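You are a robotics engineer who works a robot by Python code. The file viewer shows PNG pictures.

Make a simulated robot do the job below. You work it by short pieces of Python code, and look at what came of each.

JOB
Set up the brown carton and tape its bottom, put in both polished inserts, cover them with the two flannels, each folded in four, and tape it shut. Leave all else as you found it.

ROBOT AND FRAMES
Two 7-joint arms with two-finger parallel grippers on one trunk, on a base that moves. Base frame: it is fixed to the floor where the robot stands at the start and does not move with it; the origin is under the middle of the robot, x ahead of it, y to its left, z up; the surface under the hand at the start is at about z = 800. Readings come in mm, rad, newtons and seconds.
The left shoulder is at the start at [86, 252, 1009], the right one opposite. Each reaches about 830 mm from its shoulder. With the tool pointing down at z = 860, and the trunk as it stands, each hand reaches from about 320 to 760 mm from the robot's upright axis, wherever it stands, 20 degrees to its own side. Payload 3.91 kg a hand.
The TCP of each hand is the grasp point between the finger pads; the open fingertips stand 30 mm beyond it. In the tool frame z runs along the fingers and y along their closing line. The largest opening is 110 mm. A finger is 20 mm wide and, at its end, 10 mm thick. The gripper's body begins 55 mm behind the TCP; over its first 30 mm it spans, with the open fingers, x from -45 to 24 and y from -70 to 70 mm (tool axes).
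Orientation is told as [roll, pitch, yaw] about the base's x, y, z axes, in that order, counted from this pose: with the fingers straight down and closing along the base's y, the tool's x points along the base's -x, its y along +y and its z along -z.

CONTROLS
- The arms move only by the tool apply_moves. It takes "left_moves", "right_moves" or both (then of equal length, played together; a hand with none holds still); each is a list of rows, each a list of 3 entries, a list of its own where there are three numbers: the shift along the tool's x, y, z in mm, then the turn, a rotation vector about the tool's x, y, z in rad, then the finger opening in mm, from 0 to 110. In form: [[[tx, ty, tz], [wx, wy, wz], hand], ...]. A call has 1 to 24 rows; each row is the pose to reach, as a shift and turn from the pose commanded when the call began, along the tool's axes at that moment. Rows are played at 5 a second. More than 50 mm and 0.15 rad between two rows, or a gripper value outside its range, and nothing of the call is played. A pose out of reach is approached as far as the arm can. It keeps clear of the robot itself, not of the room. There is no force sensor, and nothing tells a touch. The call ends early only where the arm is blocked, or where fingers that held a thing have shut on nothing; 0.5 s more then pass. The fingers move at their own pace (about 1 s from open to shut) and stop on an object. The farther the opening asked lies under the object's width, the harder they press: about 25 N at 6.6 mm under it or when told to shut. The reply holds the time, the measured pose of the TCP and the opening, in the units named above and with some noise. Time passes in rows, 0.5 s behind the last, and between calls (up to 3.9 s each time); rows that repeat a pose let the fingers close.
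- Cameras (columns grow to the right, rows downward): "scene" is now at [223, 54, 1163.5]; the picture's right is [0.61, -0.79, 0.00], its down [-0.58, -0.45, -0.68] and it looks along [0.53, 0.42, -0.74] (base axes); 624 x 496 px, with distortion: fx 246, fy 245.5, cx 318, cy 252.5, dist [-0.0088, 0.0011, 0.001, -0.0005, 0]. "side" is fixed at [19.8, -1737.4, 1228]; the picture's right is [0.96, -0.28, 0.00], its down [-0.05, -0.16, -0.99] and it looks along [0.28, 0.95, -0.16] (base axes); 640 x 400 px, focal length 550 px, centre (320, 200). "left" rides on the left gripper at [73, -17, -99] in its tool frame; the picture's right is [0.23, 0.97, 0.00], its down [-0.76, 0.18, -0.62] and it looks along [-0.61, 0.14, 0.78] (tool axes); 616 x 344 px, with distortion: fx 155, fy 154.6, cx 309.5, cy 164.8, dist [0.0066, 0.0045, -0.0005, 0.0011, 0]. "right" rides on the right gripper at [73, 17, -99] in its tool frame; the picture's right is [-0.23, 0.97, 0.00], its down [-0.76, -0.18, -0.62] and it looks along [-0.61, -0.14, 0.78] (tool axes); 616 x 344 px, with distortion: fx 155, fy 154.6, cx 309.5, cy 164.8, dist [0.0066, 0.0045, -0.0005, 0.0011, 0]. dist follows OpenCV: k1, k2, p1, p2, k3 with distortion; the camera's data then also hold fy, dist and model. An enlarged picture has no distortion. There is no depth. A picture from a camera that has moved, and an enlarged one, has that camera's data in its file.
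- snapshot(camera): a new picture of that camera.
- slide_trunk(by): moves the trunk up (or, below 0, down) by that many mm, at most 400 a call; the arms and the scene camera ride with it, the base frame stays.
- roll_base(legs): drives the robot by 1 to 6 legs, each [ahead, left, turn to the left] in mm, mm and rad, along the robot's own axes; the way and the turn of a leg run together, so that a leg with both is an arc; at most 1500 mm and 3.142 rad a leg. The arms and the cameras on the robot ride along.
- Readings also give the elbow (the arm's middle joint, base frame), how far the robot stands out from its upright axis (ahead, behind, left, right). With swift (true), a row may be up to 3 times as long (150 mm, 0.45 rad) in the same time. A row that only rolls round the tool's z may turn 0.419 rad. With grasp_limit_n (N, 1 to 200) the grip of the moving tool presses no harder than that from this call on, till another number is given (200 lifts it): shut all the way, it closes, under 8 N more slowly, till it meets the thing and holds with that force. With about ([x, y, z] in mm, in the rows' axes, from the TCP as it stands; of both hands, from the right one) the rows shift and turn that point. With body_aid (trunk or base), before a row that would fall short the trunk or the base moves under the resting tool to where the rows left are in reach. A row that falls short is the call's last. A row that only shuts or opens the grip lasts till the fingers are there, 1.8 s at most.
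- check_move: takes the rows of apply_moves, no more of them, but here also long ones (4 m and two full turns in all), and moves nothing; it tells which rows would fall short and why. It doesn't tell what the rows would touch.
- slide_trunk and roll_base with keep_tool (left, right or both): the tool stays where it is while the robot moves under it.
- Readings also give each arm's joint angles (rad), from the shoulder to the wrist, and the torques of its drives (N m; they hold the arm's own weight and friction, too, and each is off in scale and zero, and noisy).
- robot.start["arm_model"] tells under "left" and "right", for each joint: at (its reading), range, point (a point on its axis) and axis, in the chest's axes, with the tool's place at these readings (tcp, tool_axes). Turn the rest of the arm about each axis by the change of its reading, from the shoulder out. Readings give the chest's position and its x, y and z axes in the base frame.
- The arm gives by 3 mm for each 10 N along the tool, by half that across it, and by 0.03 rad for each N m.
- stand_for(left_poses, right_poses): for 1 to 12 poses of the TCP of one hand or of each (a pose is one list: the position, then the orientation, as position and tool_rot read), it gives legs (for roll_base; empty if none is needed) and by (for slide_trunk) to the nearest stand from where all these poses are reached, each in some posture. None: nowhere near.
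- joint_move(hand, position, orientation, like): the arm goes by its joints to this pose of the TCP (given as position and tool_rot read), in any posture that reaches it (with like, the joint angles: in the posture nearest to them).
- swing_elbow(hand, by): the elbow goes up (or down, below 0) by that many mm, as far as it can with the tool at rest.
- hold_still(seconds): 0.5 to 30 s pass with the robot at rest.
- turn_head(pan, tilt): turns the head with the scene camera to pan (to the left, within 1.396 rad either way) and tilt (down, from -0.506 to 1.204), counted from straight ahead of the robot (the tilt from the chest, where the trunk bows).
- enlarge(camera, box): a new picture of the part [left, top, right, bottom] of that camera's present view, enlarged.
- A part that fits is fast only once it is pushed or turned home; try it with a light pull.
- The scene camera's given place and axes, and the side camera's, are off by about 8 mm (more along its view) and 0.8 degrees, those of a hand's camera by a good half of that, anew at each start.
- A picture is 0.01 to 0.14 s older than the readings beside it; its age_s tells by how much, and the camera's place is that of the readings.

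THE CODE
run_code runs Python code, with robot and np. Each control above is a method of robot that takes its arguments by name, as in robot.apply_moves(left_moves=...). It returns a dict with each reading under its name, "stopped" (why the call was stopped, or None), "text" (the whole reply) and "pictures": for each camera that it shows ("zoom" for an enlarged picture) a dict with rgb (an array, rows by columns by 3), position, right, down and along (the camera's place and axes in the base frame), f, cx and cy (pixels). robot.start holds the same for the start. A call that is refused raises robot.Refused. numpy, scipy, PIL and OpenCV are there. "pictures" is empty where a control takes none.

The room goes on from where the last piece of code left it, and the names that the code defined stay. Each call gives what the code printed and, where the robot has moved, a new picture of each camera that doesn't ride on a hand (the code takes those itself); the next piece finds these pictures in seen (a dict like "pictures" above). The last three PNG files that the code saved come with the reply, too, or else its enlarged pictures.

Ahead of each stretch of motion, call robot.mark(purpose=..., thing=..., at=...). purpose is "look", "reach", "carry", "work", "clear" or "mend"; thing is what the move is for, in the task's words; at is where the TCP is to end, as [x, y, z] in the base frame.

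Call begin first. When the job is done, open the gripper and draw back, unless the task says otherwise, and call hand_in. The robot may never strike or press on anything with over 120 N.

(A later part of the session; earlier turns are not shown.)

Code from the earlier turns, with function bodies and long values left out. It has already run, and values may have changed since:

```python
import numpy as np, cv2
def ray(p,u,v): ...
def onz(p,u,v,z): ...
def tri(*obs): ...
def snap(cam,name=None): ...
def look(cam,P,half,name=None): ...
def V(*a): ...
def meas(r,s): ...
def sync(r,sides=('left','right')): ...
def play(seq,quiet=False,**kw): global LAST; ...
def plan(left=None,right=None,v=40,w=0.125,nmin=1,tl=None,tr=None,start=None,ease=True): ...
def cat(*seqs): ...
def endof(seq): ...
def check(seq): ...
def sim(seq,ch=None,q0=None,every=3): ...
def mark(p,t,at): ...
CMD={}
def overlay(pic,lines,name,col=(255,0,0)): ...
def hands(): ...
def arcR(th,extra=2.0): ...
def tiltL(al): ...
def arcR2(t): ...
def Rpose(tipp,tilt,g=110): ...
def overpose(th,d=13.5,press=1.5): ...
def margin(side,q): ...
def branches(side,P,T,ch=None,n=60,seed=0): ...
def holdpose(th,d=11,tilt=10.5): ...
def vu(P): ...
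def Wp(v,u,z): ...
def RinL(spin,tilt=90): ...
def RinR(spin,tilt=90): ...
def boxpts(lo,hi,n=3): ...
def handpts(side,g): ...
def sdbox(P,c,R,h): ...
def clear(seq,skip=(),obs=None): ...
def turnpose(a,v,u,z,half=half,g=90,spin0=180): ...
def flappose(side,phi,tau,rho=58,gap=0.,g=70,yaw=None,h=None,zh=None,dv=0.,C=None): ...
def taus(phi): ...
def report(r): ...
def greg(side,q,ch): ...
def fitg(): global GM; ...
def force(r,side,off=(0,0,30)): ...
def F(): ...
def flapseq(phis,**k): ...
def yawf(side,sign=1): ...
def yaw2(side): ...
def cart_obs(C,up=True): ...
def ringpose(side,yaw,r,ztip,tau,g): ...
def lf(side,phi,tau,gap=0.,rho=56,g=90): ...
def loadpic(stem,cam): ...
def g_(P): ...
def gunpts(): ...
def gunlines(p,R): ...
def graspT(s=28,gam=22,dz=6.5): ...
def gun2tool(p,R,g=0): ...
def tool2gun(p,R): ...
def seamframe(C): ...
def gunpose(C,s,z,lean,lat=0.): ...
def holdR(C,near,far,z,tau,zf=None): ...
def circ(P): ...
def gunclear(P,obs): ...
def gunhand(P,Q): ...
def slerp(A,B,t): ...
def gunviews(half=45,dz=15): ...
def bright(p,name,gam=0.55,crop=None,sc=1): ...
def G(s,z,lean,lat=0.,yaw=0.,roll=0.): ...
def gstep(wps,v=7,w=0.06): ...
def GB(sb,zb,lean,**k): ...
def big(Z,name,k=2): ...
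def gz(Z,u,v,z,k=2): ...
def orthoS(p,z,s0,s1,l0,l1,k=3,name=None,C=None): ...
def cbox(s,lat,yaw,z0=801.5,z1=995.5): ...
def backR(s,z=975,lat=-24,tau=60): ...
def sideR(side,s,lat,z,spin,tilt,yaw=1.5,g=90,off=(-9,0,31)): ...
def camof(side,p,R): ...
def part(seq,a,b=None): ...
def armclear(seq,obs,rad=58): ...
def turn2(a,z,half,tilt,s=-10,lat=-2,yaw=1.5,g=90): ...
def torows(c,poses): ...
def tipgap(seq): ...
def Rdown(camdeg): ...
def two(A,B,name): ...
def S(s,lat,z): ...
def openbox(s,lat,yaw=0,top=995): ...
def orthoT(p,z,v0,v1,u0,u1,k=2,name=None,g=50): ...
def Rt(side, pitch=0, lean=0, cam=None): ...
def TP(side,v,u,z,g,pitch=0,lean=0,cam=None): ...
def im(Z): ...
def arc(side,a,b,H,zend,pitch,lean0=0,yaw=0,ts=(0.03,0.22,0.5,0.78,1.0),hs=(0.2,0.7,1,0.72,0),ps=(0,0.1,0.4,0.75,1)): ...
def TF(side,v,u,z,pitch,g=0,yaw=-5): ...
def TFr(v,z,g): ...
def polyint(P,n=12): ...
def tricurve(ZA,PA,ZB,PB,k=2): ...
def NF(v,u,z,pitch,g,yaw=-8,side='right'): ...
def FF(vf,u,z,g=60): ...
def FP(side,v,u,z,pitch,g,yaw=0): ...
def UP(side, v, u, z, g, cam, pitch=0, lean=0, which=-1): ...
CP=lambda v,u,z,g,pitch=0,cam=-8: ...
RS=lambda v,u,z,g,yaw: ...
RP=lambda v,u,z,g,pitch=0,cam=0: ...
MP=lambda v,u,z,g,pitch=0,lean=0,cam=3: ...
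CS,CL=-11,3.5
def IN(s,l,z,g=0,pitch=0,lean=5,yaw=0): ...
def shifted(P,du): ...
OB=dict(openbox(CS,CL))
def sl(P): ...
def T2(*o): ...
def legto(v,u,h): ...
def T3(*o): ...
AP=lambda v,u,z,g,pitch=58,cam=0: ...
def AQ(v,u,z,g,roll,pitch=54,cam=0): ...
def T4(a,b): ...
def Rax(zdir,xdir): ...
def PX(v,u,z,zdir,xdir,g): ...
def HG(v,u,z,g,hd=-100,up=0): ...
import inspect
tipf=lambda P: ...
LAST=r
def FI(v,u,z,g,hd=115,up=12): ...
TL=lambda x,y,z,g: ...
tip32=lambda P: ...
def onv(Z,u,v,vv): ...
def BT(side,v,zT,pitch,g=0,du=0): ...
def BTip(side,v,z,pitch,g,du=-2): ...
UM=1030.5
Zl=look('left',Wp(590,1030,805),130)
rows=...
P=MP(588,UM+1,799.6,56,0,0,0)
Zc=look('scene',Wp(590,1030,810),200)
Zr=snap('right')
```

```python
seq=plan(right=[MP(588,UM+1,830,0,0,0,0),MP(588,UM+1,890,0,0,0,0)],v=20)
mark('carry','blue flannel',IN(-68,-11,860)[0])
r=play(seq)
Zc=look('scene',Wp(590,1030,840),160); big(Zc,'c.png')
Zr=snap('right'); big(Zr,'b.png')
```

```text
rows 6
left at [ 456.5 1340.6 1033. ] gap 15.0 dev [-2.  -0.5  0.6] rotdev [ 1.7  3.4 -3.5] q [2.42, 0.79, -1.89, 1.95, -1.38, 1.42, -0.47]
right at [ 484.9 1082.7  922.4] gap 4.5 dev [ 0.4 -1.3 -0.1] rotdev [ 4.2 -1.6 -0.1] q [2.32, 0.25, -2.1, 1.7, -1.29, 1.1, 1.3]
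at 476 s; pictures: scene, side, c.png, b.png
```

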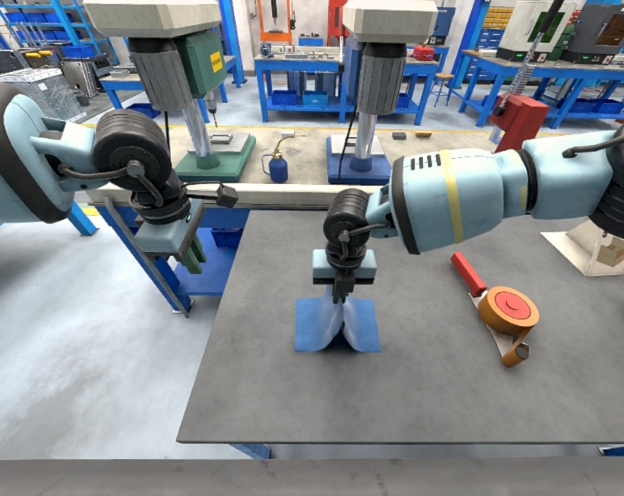

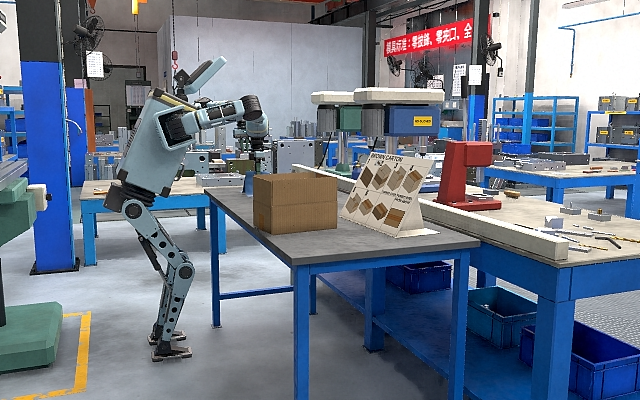

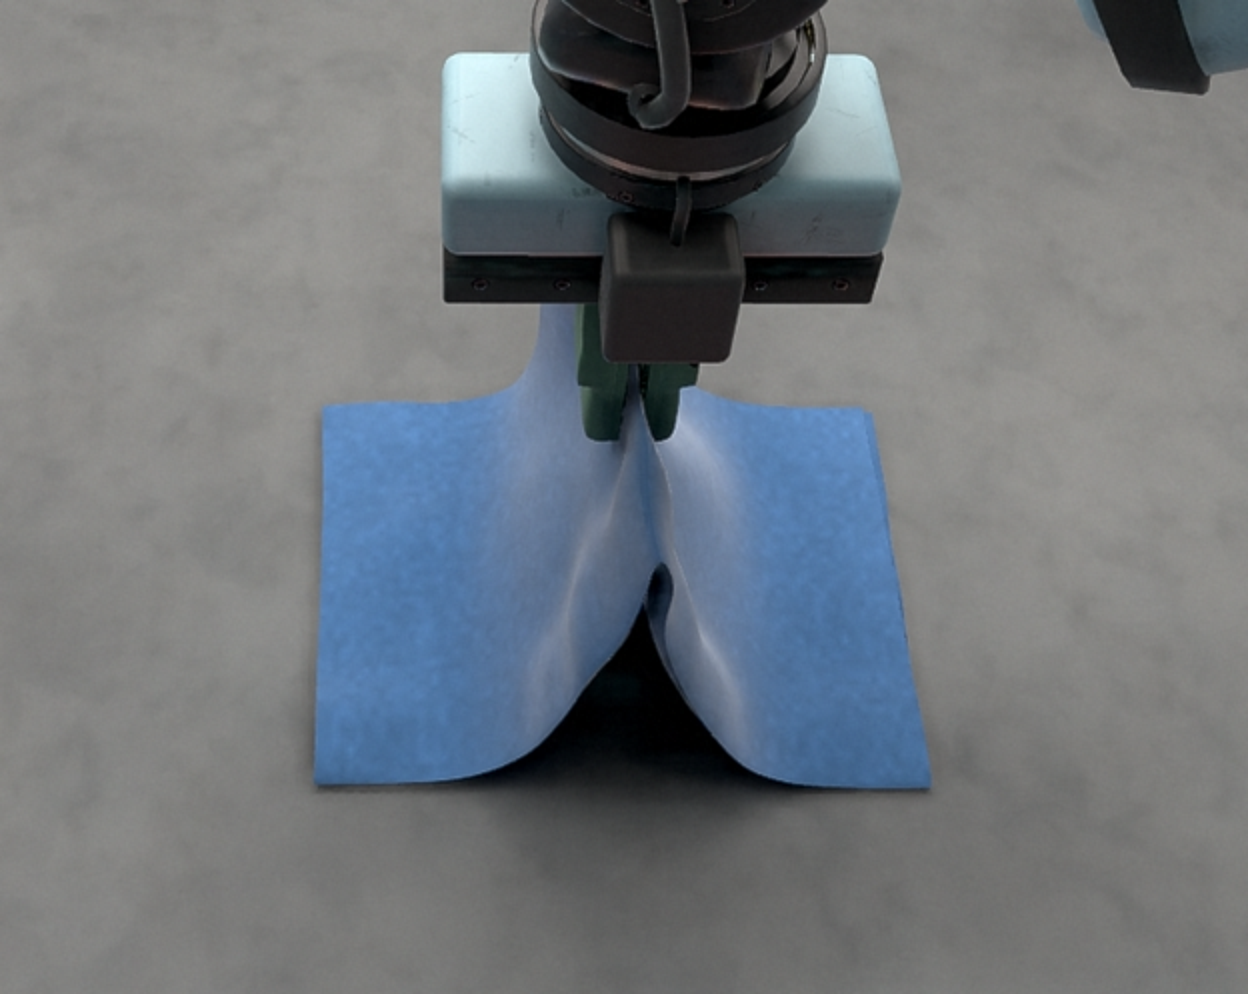

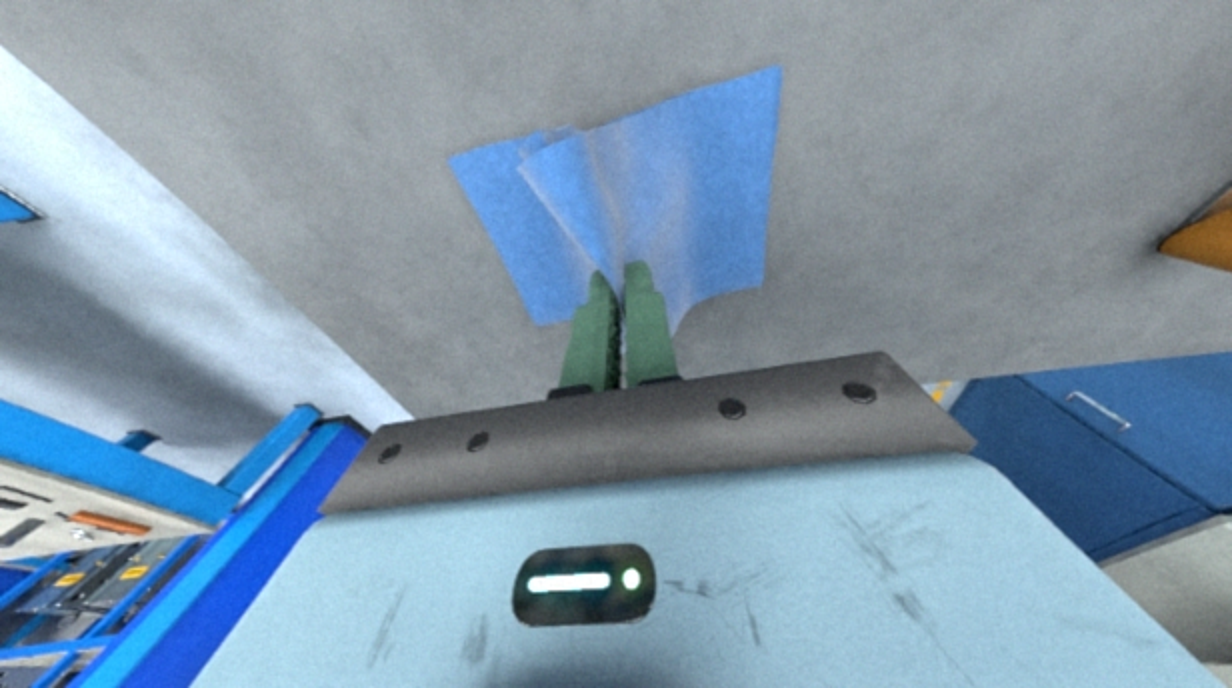

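```python
PT=shifted(IN(50,-12,1176,0,12,0),490)
print(vu(tip32(PT)))
seq=plan(right=[MP(588,UM+1,985,0,0,0,0),MP(580,900,1090,0,6,0,45),PT],v=36,w=0.12)
print([np.round(vu(tip32(p))).tolist() for p in seq['right']][::2])
sim(seq,every=4); check(seq)
leg=legto(107.5,589,0.103); print(leg)
```

```text
[ 553.3  659.9 1176. ]
[[588.0, 1032.0, 911.0], [588.0, 1032.0, 979.0], [587.0, 1007.0, 1031.0], [585.0, 972.0, 1054.0], [583.0, 933.0, 1073.0], [579.0, 887.0, 1097.0], [573.0, 831.0, 1122.0], [567.0, 771.0, 1145.0], [559.0, 706.0, 1164.0], [553.0, 660.0, 1176.0]]
right 0 p [ 485. 1084.  943.] err 0 0.00 [2.31, 0.28, -2.03, 1.7, -1.3, 1.18, 1.3] elbow [ 408.  806. 1242.] wrist [ 485. 1084. 1133.]
right 4 p [ 485. 1059. 1064.] err 0 0.00 [2.37, 0.41, -1.74, 1.73, -1.26, 1.5, 1.12] elbow [ 393.  764. 1266.] wrist [ 480. 1060. 1254.]
right 8 p [ 486.  986. 1106.] err 0 0.00 [2.36, 0.63, -1.6, 1.85, -1.32, 1.64, 0.62] elbow [ 371.  695. 1256.] wrist [ 470.  985. 1295.]
right 12 p [ 485.  883. 1154.] err 0 0.00 [2.38, 0.89, -1.46, 1.91, -1.32, 1.79, -0.01] elbow [ 324.  621. 1245.] wrist [ 460.  880. 1343.]
right 16 p [ 481.  756. 1196.] err 0 0.00 [2.39, 1.15, -1.33, 1.85, -1.37, 1.95, -0.77] elbow [ 262.  562. 1223.] wrist [ 445.  753. 1383.]
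right 18 p [ 479.  710. 1208.] err 0 0.00 [2.42, 1.23, -1.33, 1.8, -1.39, 1.98, -1.06] elbow [ 240.  549. 1219.] wrist [ 440.  706. 1394.]
right 19 every row is in reach
[-3.910816078582094, -491.60092350205053, 0.0010000000000000009]
at 476 s; pictures: scene, side
```

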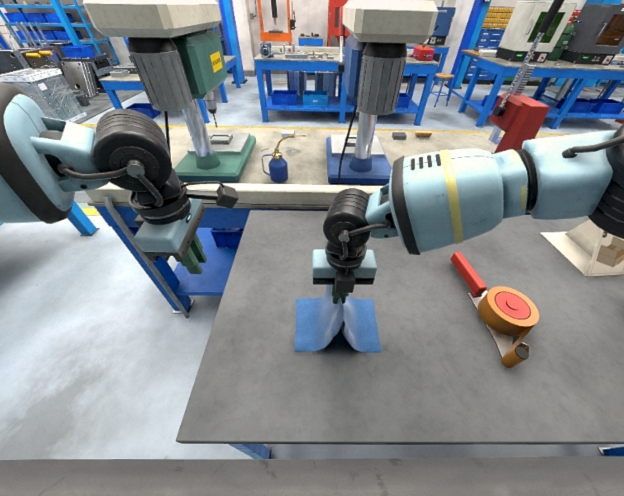

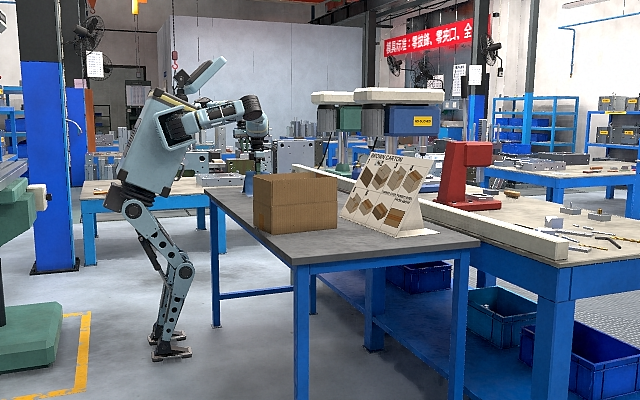

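```python
DSH=Wp(109-30,1080-290,0)-Wp(0,0,0)
sh=lambda P:[P[0]+DSH,P[1],P[2]]
PT=IN(50,-12,1176,0,14,0)
way=[IN(56,-13,1090,0,12,0),IN(90,-13,1020,0,14,0),IN(98,-13,985,0,14,0),IN(80,-13,975,0,14,0),IN(45,-13,966,0,14,0),IN(0,-13,950,0,12,1),IN(-38,-13,920,0,3,3),IN(-52,-12,895,0,-5,6),IN(-64,-11,868,0,-13,7.5)]
s1=plan(right=[MP(588,UM+1,985,0,0,0,0),MP(605,1000,1090,0,7,0,45),sh(PT)],v=36,w=0.12)
s2=plan(right=[sh(p) for p in way],start=endof(s1),v=25)
q=sim(s1,every=4); q=sim(s2,q0=q,every=3); check(cat(s1,s2))
s2r=plan(right=way,start={'right':PT},v=25); clear(s2r,obs=OB)
print({k:(np.round(vu(v[0])),v[2]) for k,v in OB.items()})
```

```text
right 0 p [ 485. 1084.  943.] err 0 0.00 [2.31, 0.28, -2.03, 1.7, -1.3, 1.18, 1.3] elbow [ 408.  806. 1242.] wrist [ 485. 1084. 1133.]
right 4 p [ 488. 1078. 1064.] err 0 0.00 [2.37, 0.35, -1.74, 1.68, -1.26, 1.5, 1.12] elbow [ 397.  782. 1266.] wrist [ 482. 1079. 1254.]
right 8 p [ 497. 1061. 1105.] err 0 0.00 [2.36, 0.41, -1.61, 1.69, -1.33, 1.61, 0.67] elbow [ 393.  764. 1266.] wrist [ 478. 1060. 1295.]
right 12 p [ 508. 1042. 1154.] err 0 0.00 [2.4, 0.45, -1.53, 1.65, -1.35, 1.69, 0.16] elbow [ 386.  752. 1277.] wrist [ 479. 1039. 1342.]
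right 16 p [ 523. 1023. 1196.] err 0 0.00 [2.44, 0.47, -1.48, 1.6, -1.37, 1.75, -0.35] elbow [ 377.  743. 1290.] wrist [ 481. 1019. 1381.]
right 18 p [ 528. 1016. 1208.] err 0 0.00 [2.46, 0.48, -1.48, 1.59, -1.38, 1.76, -0.54] elbow [ 374.  740. 1294.] wrist [ 482. 1012. 1392.]
right 0 p [ 528. 1016. 1193.] err 0 0.00 [2.44, 0.49, -1.49, 1.61, -1.39, 1.74, -0.53] elbow [ 377.  737. 1288.] wrist [ 484. 1012. 1378.]
right 3 p [ 535. 1017. 1122.] err 0 0.00 [2.33, 0.52, -1.55, 1.69, -1.46, 1.64, -0.49] elbow [ 387.  729. 1254.] wrist [ 496. 1013. 1307.]
right 6 p [ 565. 1023. 1057.] err 0 0.00 [2.22, 0.5, -1.61, 1.66, -1.6, 1.52, -0.51] elbow [ 398.  736. 1220.] wrist [ 520. 1018. 1241.]
right 9 p [ 549. 1020. 1004.] err 0 0.00 [2.14, 0.54, -1.64, 1.76, -1.69, 1.46, -0.43] elbow [ 399.  725. 1193.] wrist [ 503. 1015. 1188.]
right 12 p [ 482. 1005.  983.] err 0 0.00 [2.1, 0.63, -1.64, 2.03, -1.72, 1.47, -0.27] elbow [ 387.  695. 1180.] wrist [ 442.  998. 1169.]
right 15 p [440. 994. 931.] err 0 0.00 [1.96, 0.69, -1.63, 2.01, -1.55, 1.43, -0.36] elbow [ 379.  678. 1141.] wrist [ 454.  977. 1120.]
right 17 p [431. 992. 899.] err 0 0.00 [1.87, 0.68, -1.63, 1.91, -1.46, 1.43, -0.47] elbow [ 379.  681. 1117.] wrist [ 476.  972. 1083.]
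right 37 every row is in reach
right {'wf/f': (25, 8), 'wr/body': (12, 17), 'wn/body': (13, 15), 'wl/cam': (5, 17), 'wr/wrist': (12, 17)}
{'wl': (array([493., 266., 898.]), array([132. ,   2. ,  96.8])), 'wr': (array([512.,  87., 898.]), array([132. ,   2. ,  96.8])), 'wf': (array([632., 190., 898.]), array([ 2. , 92. , 96.8])), 'wn': (array([373., 163., 898.]), array([ 2. , 92. , 96.8])), 'board': (array([832., 101., 932.]), array([216., 155.,   4.]))}
at 476 s; pictures: scene, side
```

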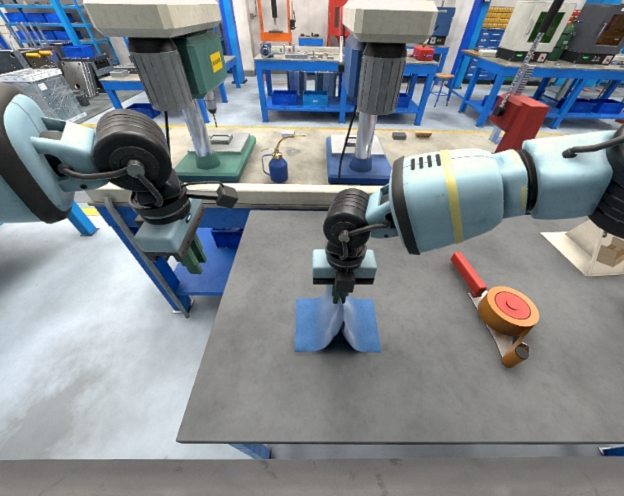

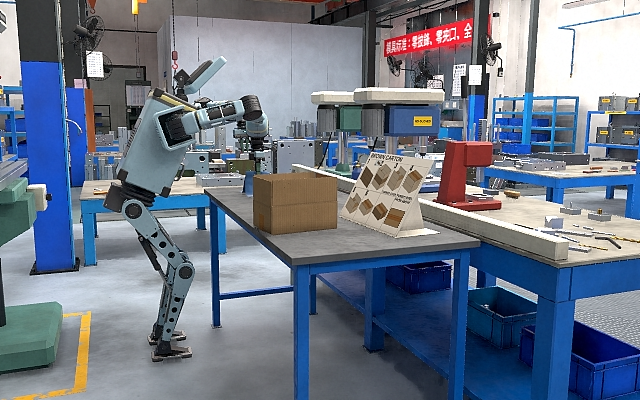

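```python
mark('carry','blue flannel',IN(-64,-11,868)[0])
r=play(s1)
Zs=look('side',Wp(630,950,1100),150); big(Zs,'a.png')
Zc=look('scene',Wp(630,950,1100),160); big(Zc,'c.png')
leg=legto(30,290,0.103); print(leg, {k:v for k,v in LAST.items() if 'out' in k or 'heading' in k})
```

```text
rows 19
left at [ 456.3 1340.8 1033. ] gap 15.0 dev [-2.2 -0.3  0.6] rotdev [ 1.7  3.4 -3.5] q [2.42, 0.79, -1.89, 1.95, -1.38, 1.42, -0.47]
right at [ 527.7 1015.4 1207.9] gap 4.5 dev [-0.  -0.9  0.4] rotdev [ 0.4  2.2 -0.9] q [2.62, 0.48, -1.7, 1.59, -1.24, 1.61, -0.58]
[-82.83363914675381, -790.2285143220383, 0.0010000000000000009] {"right joints allow a turn about the tool's z of": [3.665, -2.443], 'robot x, y, heading': [3.1, 1086.1, 0.102], 'stands out': [560.0, 280.0, 540.0, 450.0]}
at 482 s; pictures: scene, side, a.png, c.png
```

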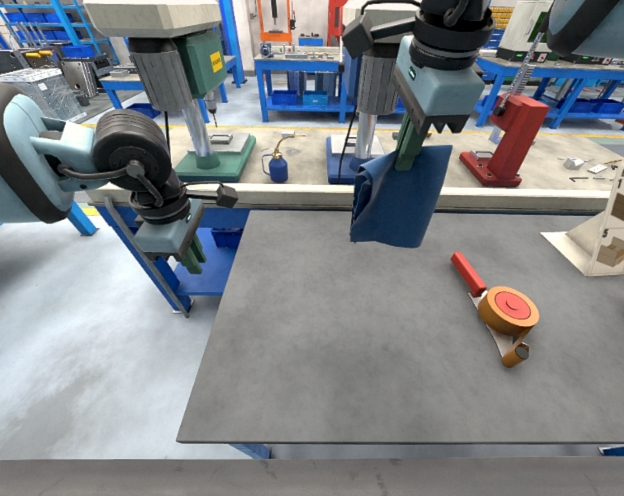

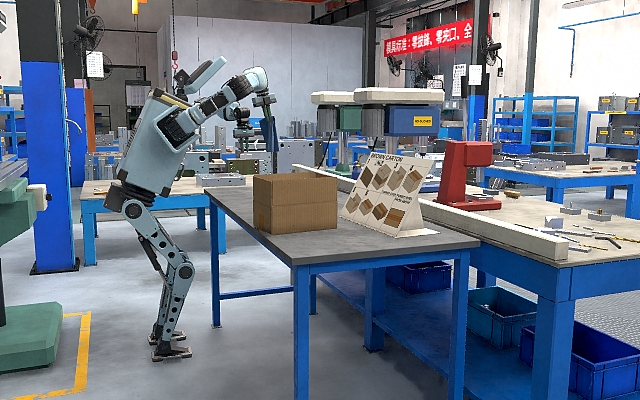

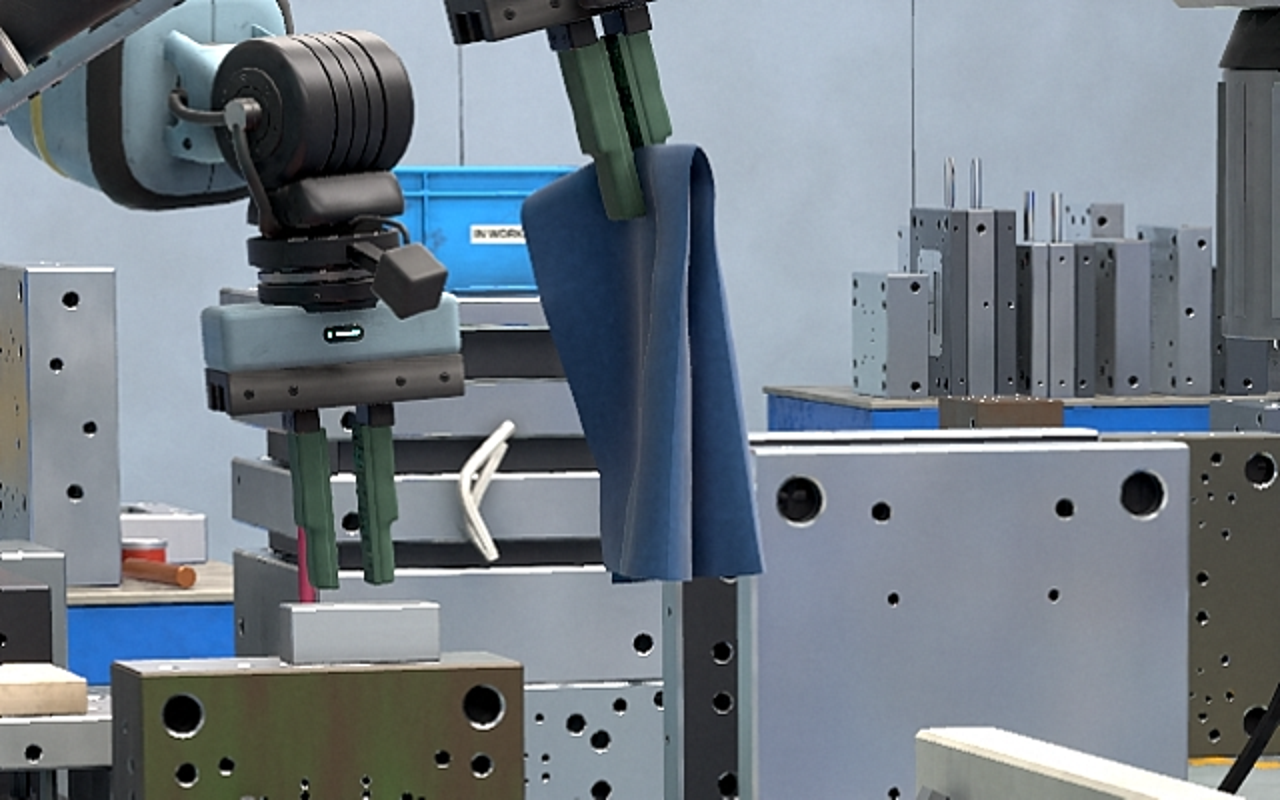

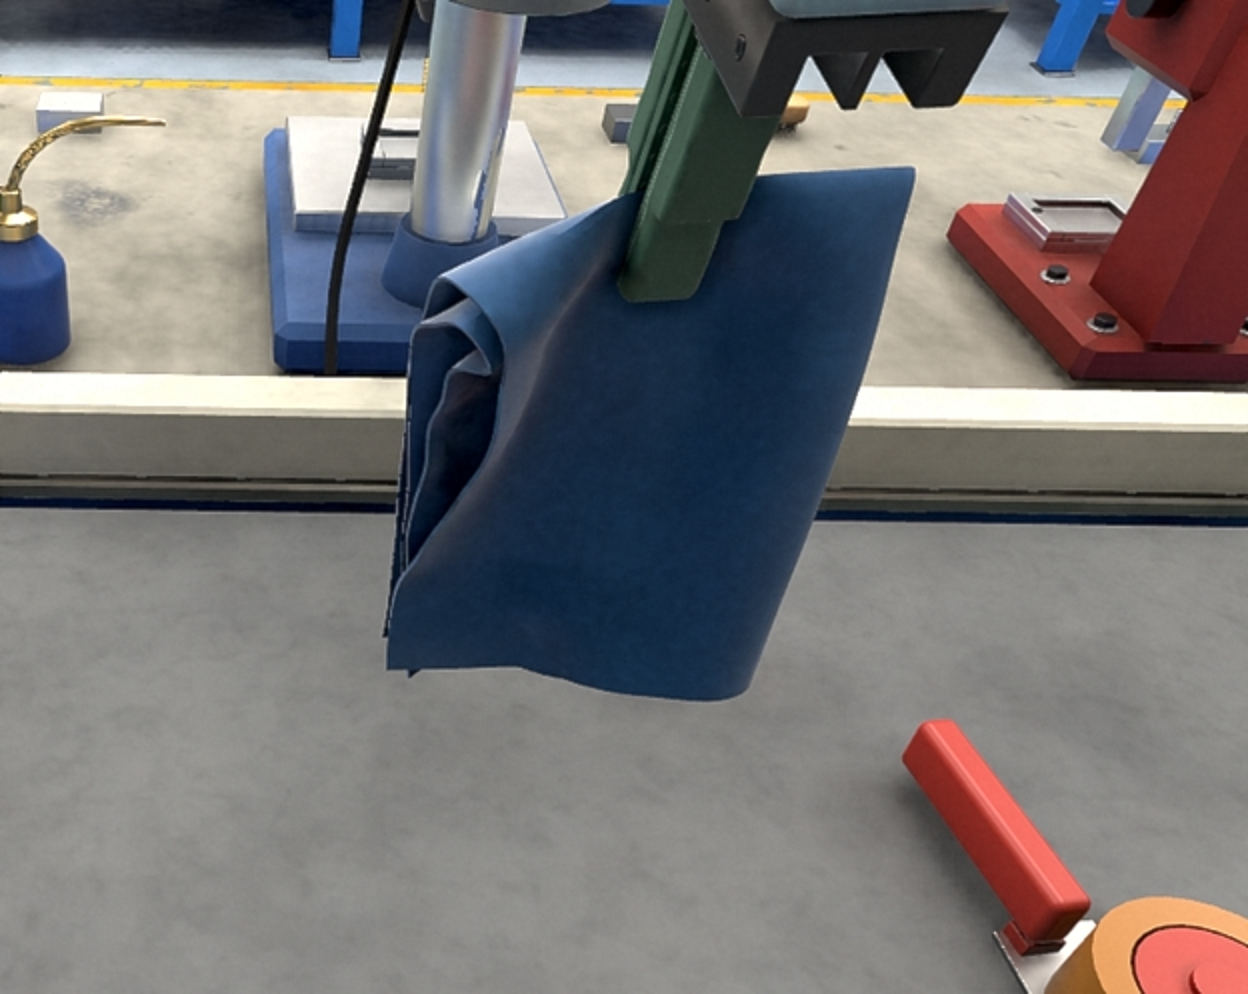

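```python
mark('carry','blue flannel',PT[0])
r=robot.roll_base(legs=[leg]); print(r['stopped'], r['robot x, y, heading']); LAST=r; sync(r)
print(vu(tip32(CMD['right'])), vu(tip32(PT)), vu(tip32(CMD['left'])))
Zc=snap('scene'); big(Zc,'c.png')
Zr=snap('right'); big(Zr,'b.png')
Zs=look('side',Wp(520,170,1000),220); big(Zs,'a.png')
```

```text
None [1.3, 289.0, 0.108]
[ 558.7  174.9 1175.5] [ 553.3  169.9 1176. ] [ 510.2  505.8 1000.7]
at 490 s; pictures: scene, side, c.png, b.png, a.png
```

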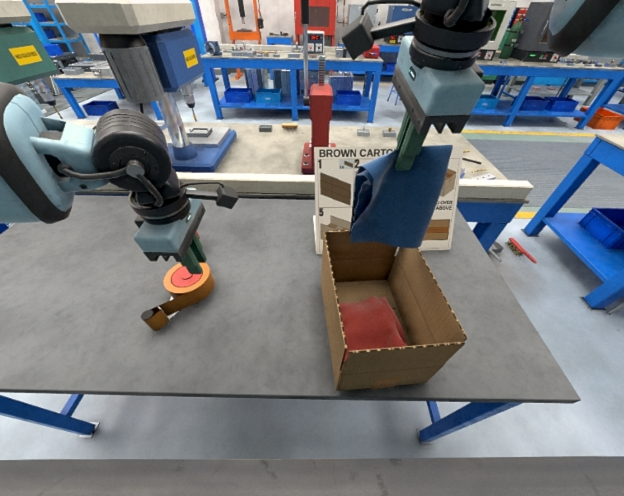

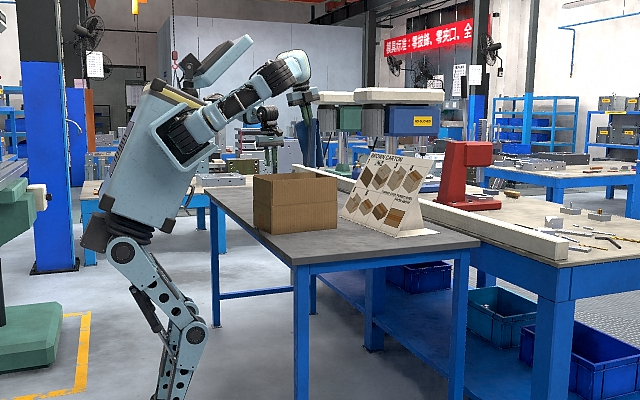

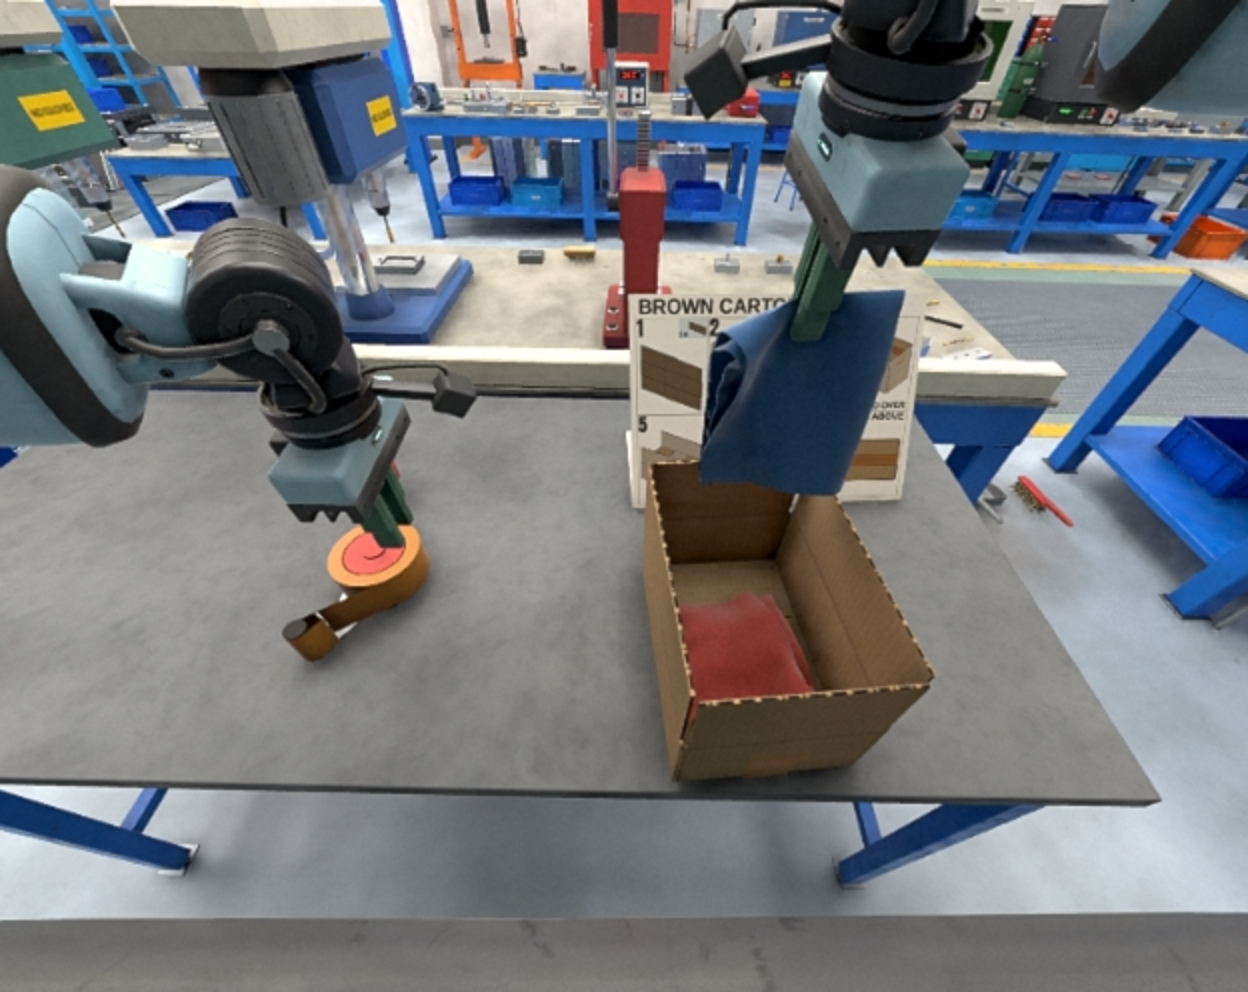

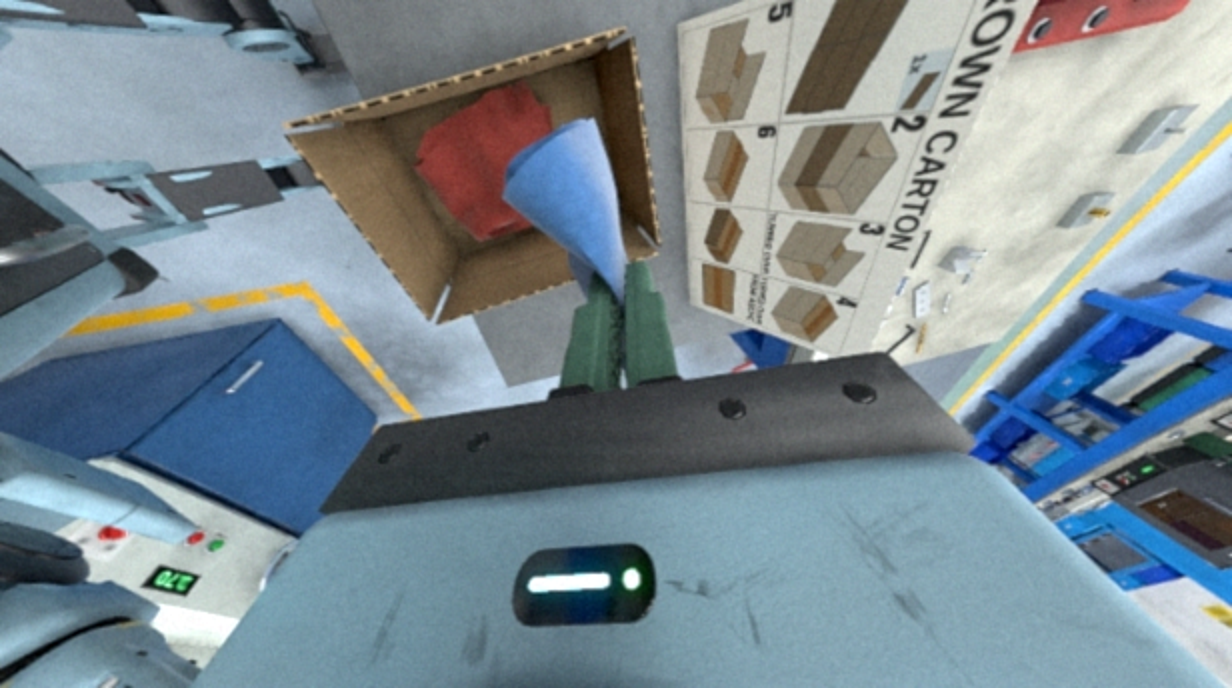

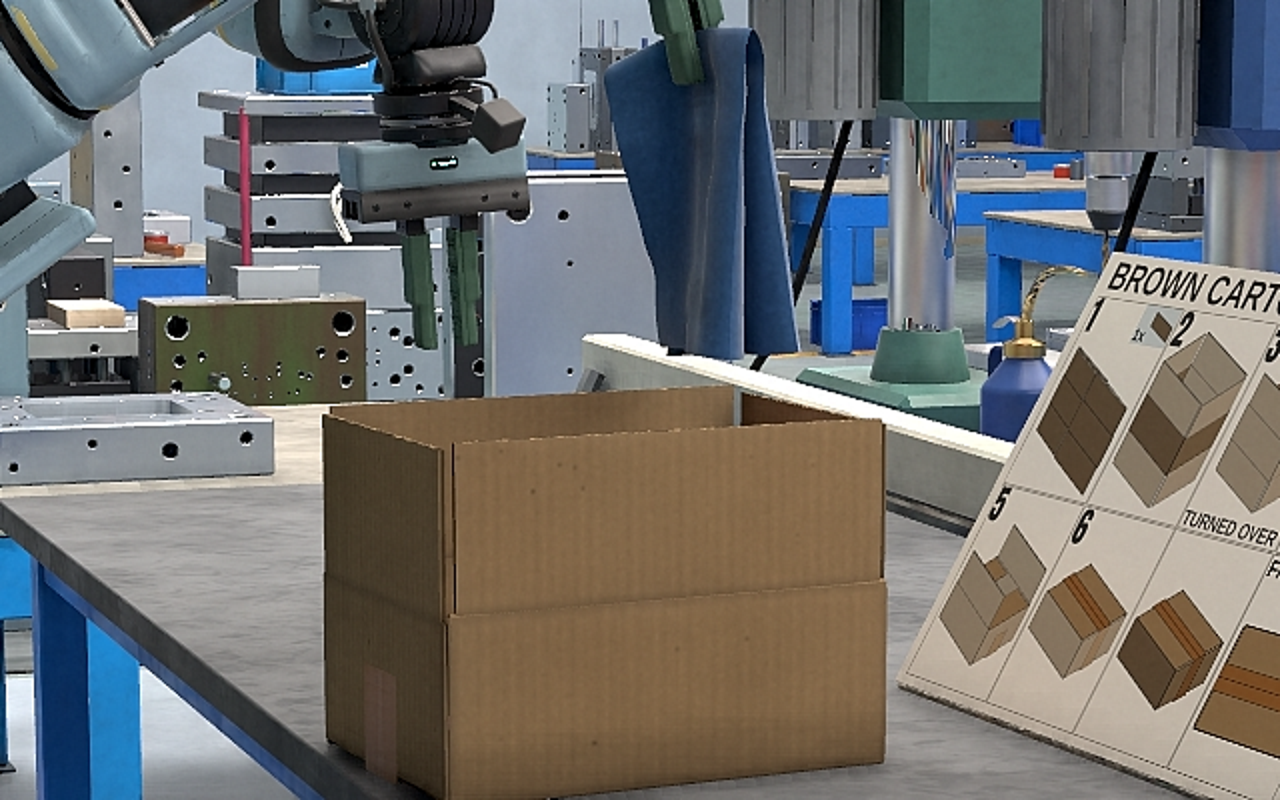

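```python
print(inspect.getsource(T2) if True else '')
for n,a,b in [('NL',(286,126),(693,693)),('FL',(628,30),(650,464)),('NR',(433,322),(933,680)),('FR',(660,248),(835,497))]:
    X,res=tri((Zr,a[0]/2,a[1]/2),(Zc,b[0]/2,b[1]/2))
    print(n,'tri',np.round(sl(X),1),np.round(res,1),'R',np.round(sl(onz(Zr,a[0]/2,a[1]/2,995)),1),'S',np.round(sl(onz(Zc,b[0]/2,b[1]/2,995)),1))
print(CS,CL)
Z2=look('right',S(CS-20,CL,840),130); big(Z2,'b.png')
Z3=look('scene',S(CS,CL,860),130); big(Z3,'c.png')
orthoS(Z2,828,CS-140,CS+140,CL-100,CL+100,name='a.png')
```

```text
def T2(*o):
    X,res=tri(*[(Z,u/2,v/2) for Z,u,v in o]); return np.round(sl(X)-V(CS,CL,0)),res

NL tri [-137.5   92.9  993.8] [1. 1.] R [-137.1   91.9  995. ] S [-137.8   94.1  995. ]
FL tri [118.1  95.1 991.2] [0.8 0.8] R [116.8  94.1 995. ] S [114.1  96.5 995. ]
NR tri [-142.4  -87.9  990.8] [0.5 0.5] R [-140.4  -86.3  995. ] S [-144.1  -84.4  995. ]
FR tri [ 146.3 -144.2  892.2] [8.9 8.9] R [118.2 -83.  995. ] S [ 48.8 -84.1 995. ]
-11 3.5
at 490 s; pictures: b.png, c.png, a.png
```

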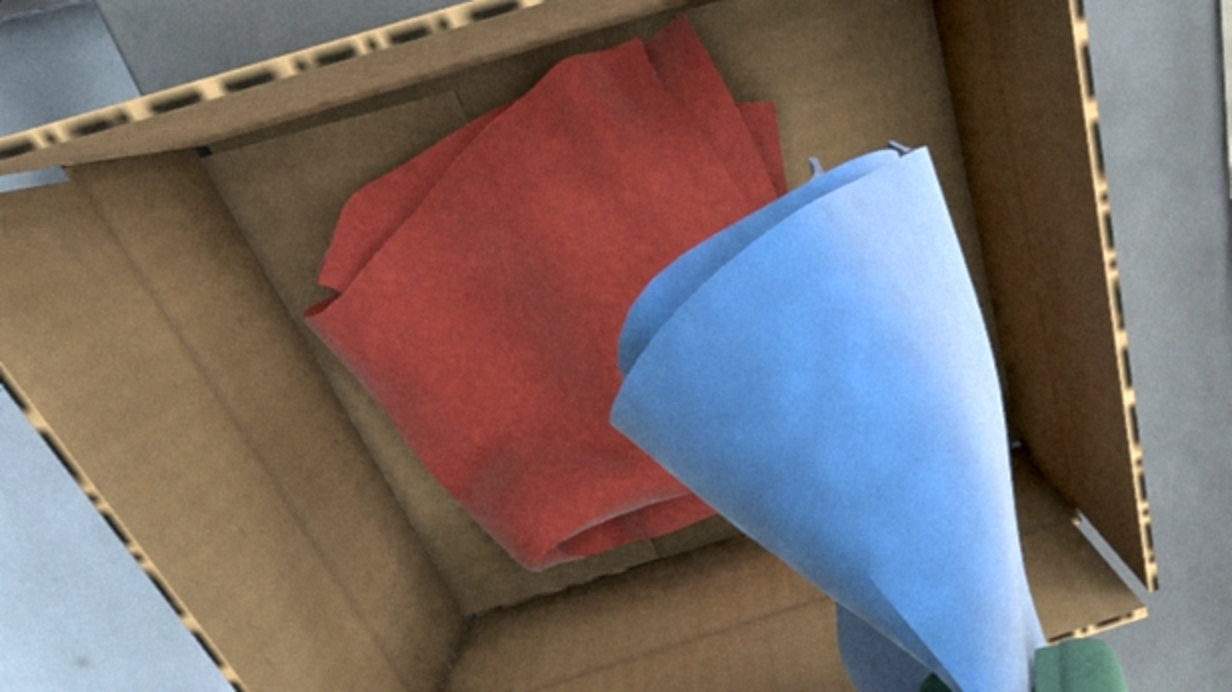

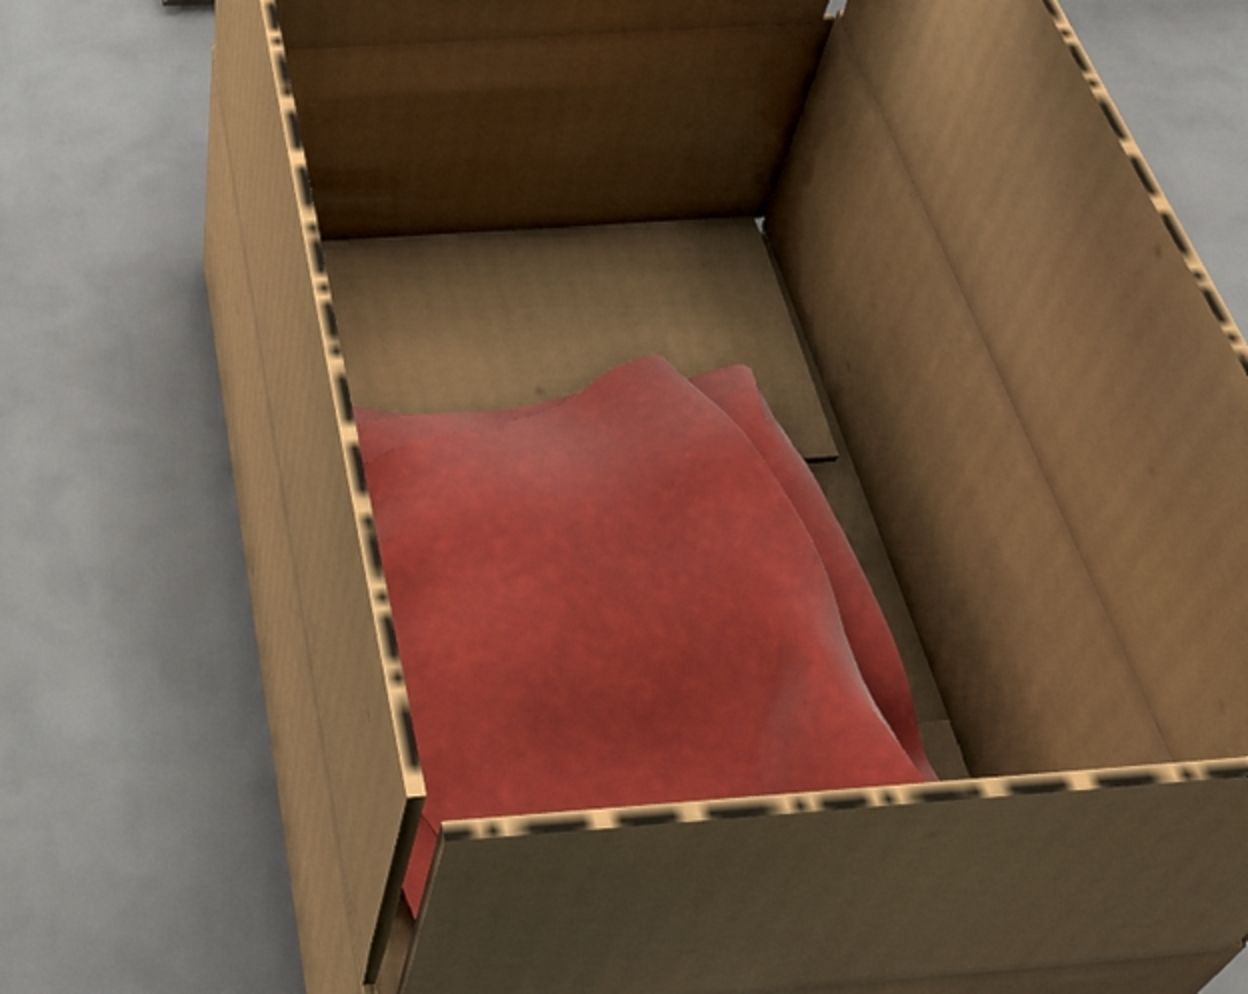

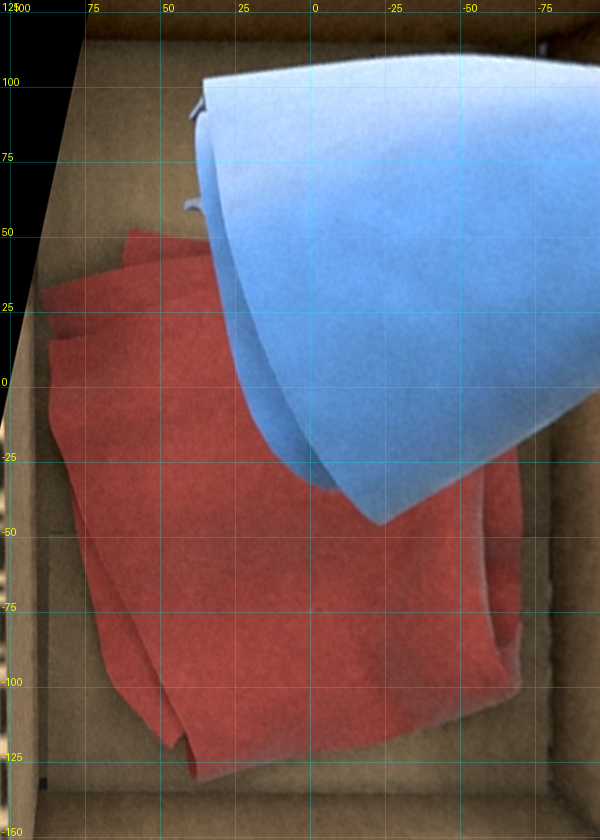

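```python
Z3=look('scene',Wp(558,172,1090),130); big(Z3,'c.png')
Z1=look('side',Wp(558,172,1090),110); big(Z1,'a.png')
print(np.round(sl(tip32(CMD['right']))-V(CS,CL,0),1))
way=[IN(58,-9,1090,0,12,0),IN(90,-9,1020,0,14,0),IN(100,-9,985,0,14,0),IN(98,-9,966,0,14,0),IN(80,-9,955,0,14,0),IN(50,-9,944,0,13,0),IN(20,-9,926,0,9,1),IN(-10,-9,901,0,4,3),IN(-34,-9,878,0,0,5.5),IN(-47,-9,863,0,-4,6.5)]
s2=plan(right=way,v=20); clear(s2,obs=OB); armclear(s2,OB)
clear({'right':[IN(-47,-9,863,50,-4,6.5)]},obs=OB)
```

```text
[  55.9   -7.6 1175.5]
right {'wf/f': (19, 10), 'wr/body': (18, 20), 'wn/body': (16, 20), 'wl/cam': (0, 20), 'wr/wrist': (18, 20)}
right arm {'wr': (8, 20), 'wn': (37, 20)}
right {'wr/body': (18, 0), 'wn/body': (16, 0), 'wl/cam': (0, 0), 'wr/wrist': (18, 0)}
at 490 s; pictures: c.png, a.png
```

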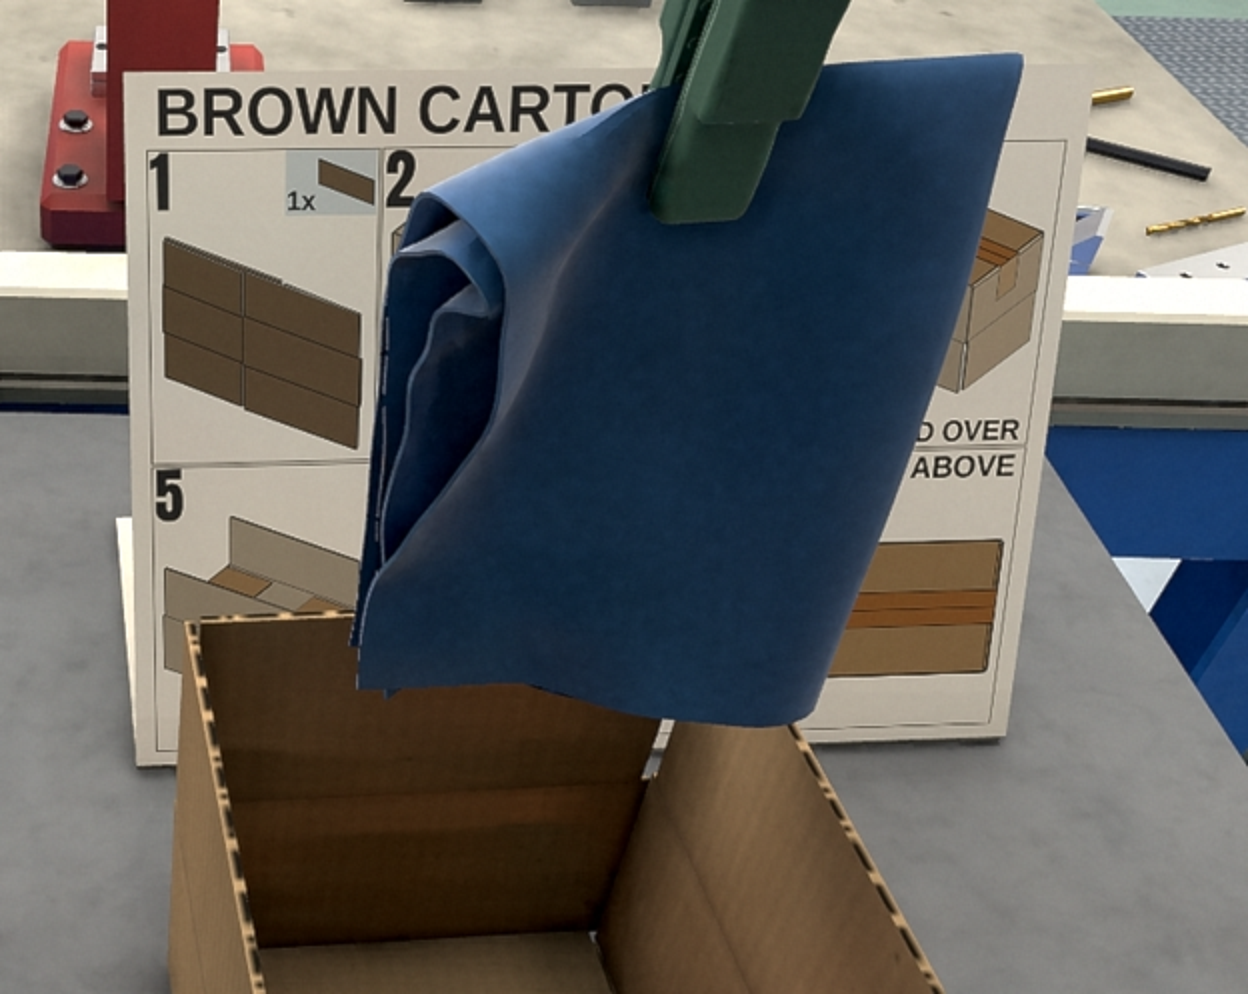

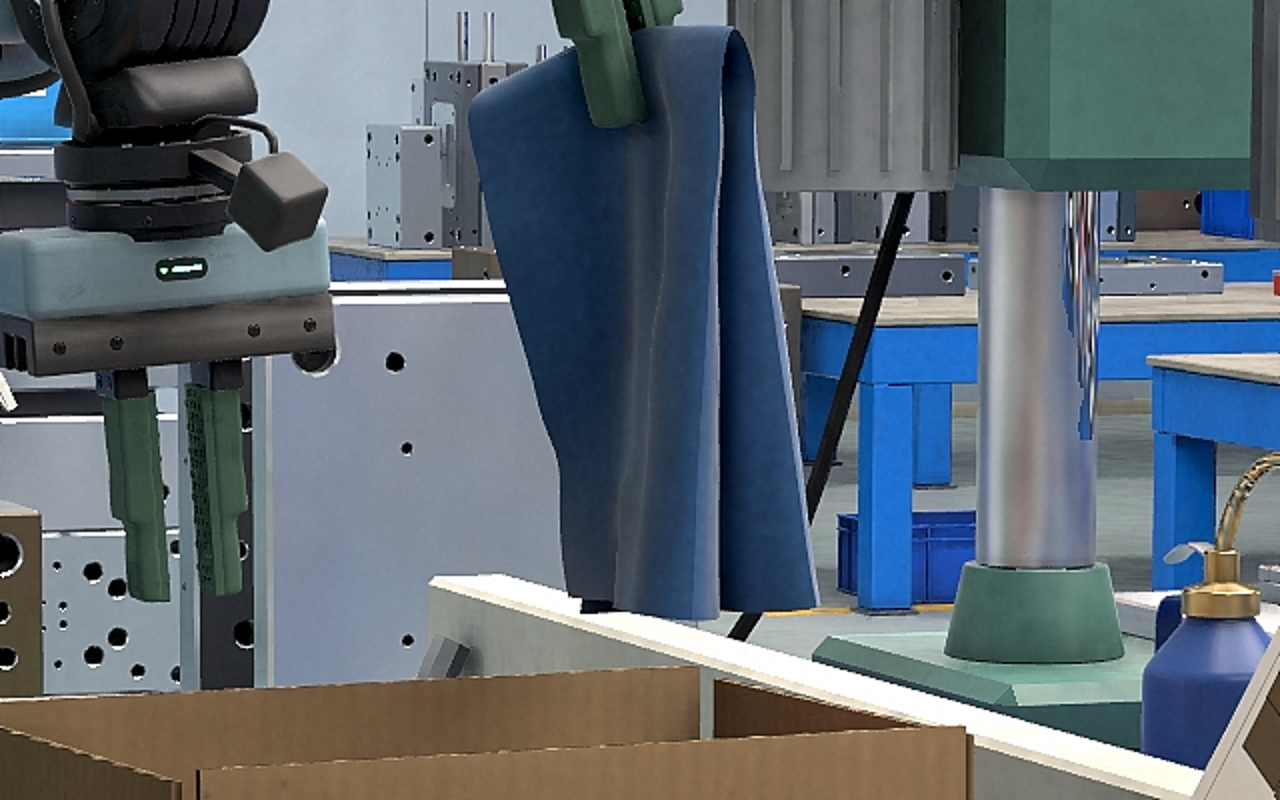

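```python
print('near-left bottom',T2((Z3,360,688),(Z1,566,598)))
print('top right',T2((Z3,1020,55),(Z1,738,27)))
print('top left',T2((Z3,430,195),(Z1,478,97)))
for px in [(815,710),(700,723),(352,645)]: print(px,np.round(sl(onz(Z3,px[0]/2,px[1]/2,1030))-V(CS,CL,0)))
print('tip',T2((Z3,697,220),(Z1,612,127)))
for lat in (-80,-60): 
    for px in [(720,618),(818,606)]:
        o,dd=ray(Z1,px[0]/2,px[1]/2); a=sl(o); b=sl(o+dd)-a; print(lat,px,np.round(a+b*(lat+CL-a[1])/b[1]-V(CS,CL,0)))
```

```text
near-left bottom (array([  57.,   53., 1025.]), [0.9, 0.9])
top right (array([  54.,  -71., 1205.]), [0.2, 0.2])
top left (array([  32.,   61., 1185.]), [3.4, 3.4])
(815, 710) [  33.  -74. 1030.]
(700, 723) [  31.  -39. 1030.]
(352, 645) [  71.   53. 1030.]
tip (array([  45.,   -5., 1174.]), [0.1, 0.1])
-80 (720, 618) [  44.  -80. 1030.]
-80 (818, 606) [  77.  -80. 1032.]
-60 (720, 618) [  54.  -60. 1028.]
-60 (818, 606) [  88.  -60. 1030.]
at 490 s; pictures: none, as the robot has not moved
```

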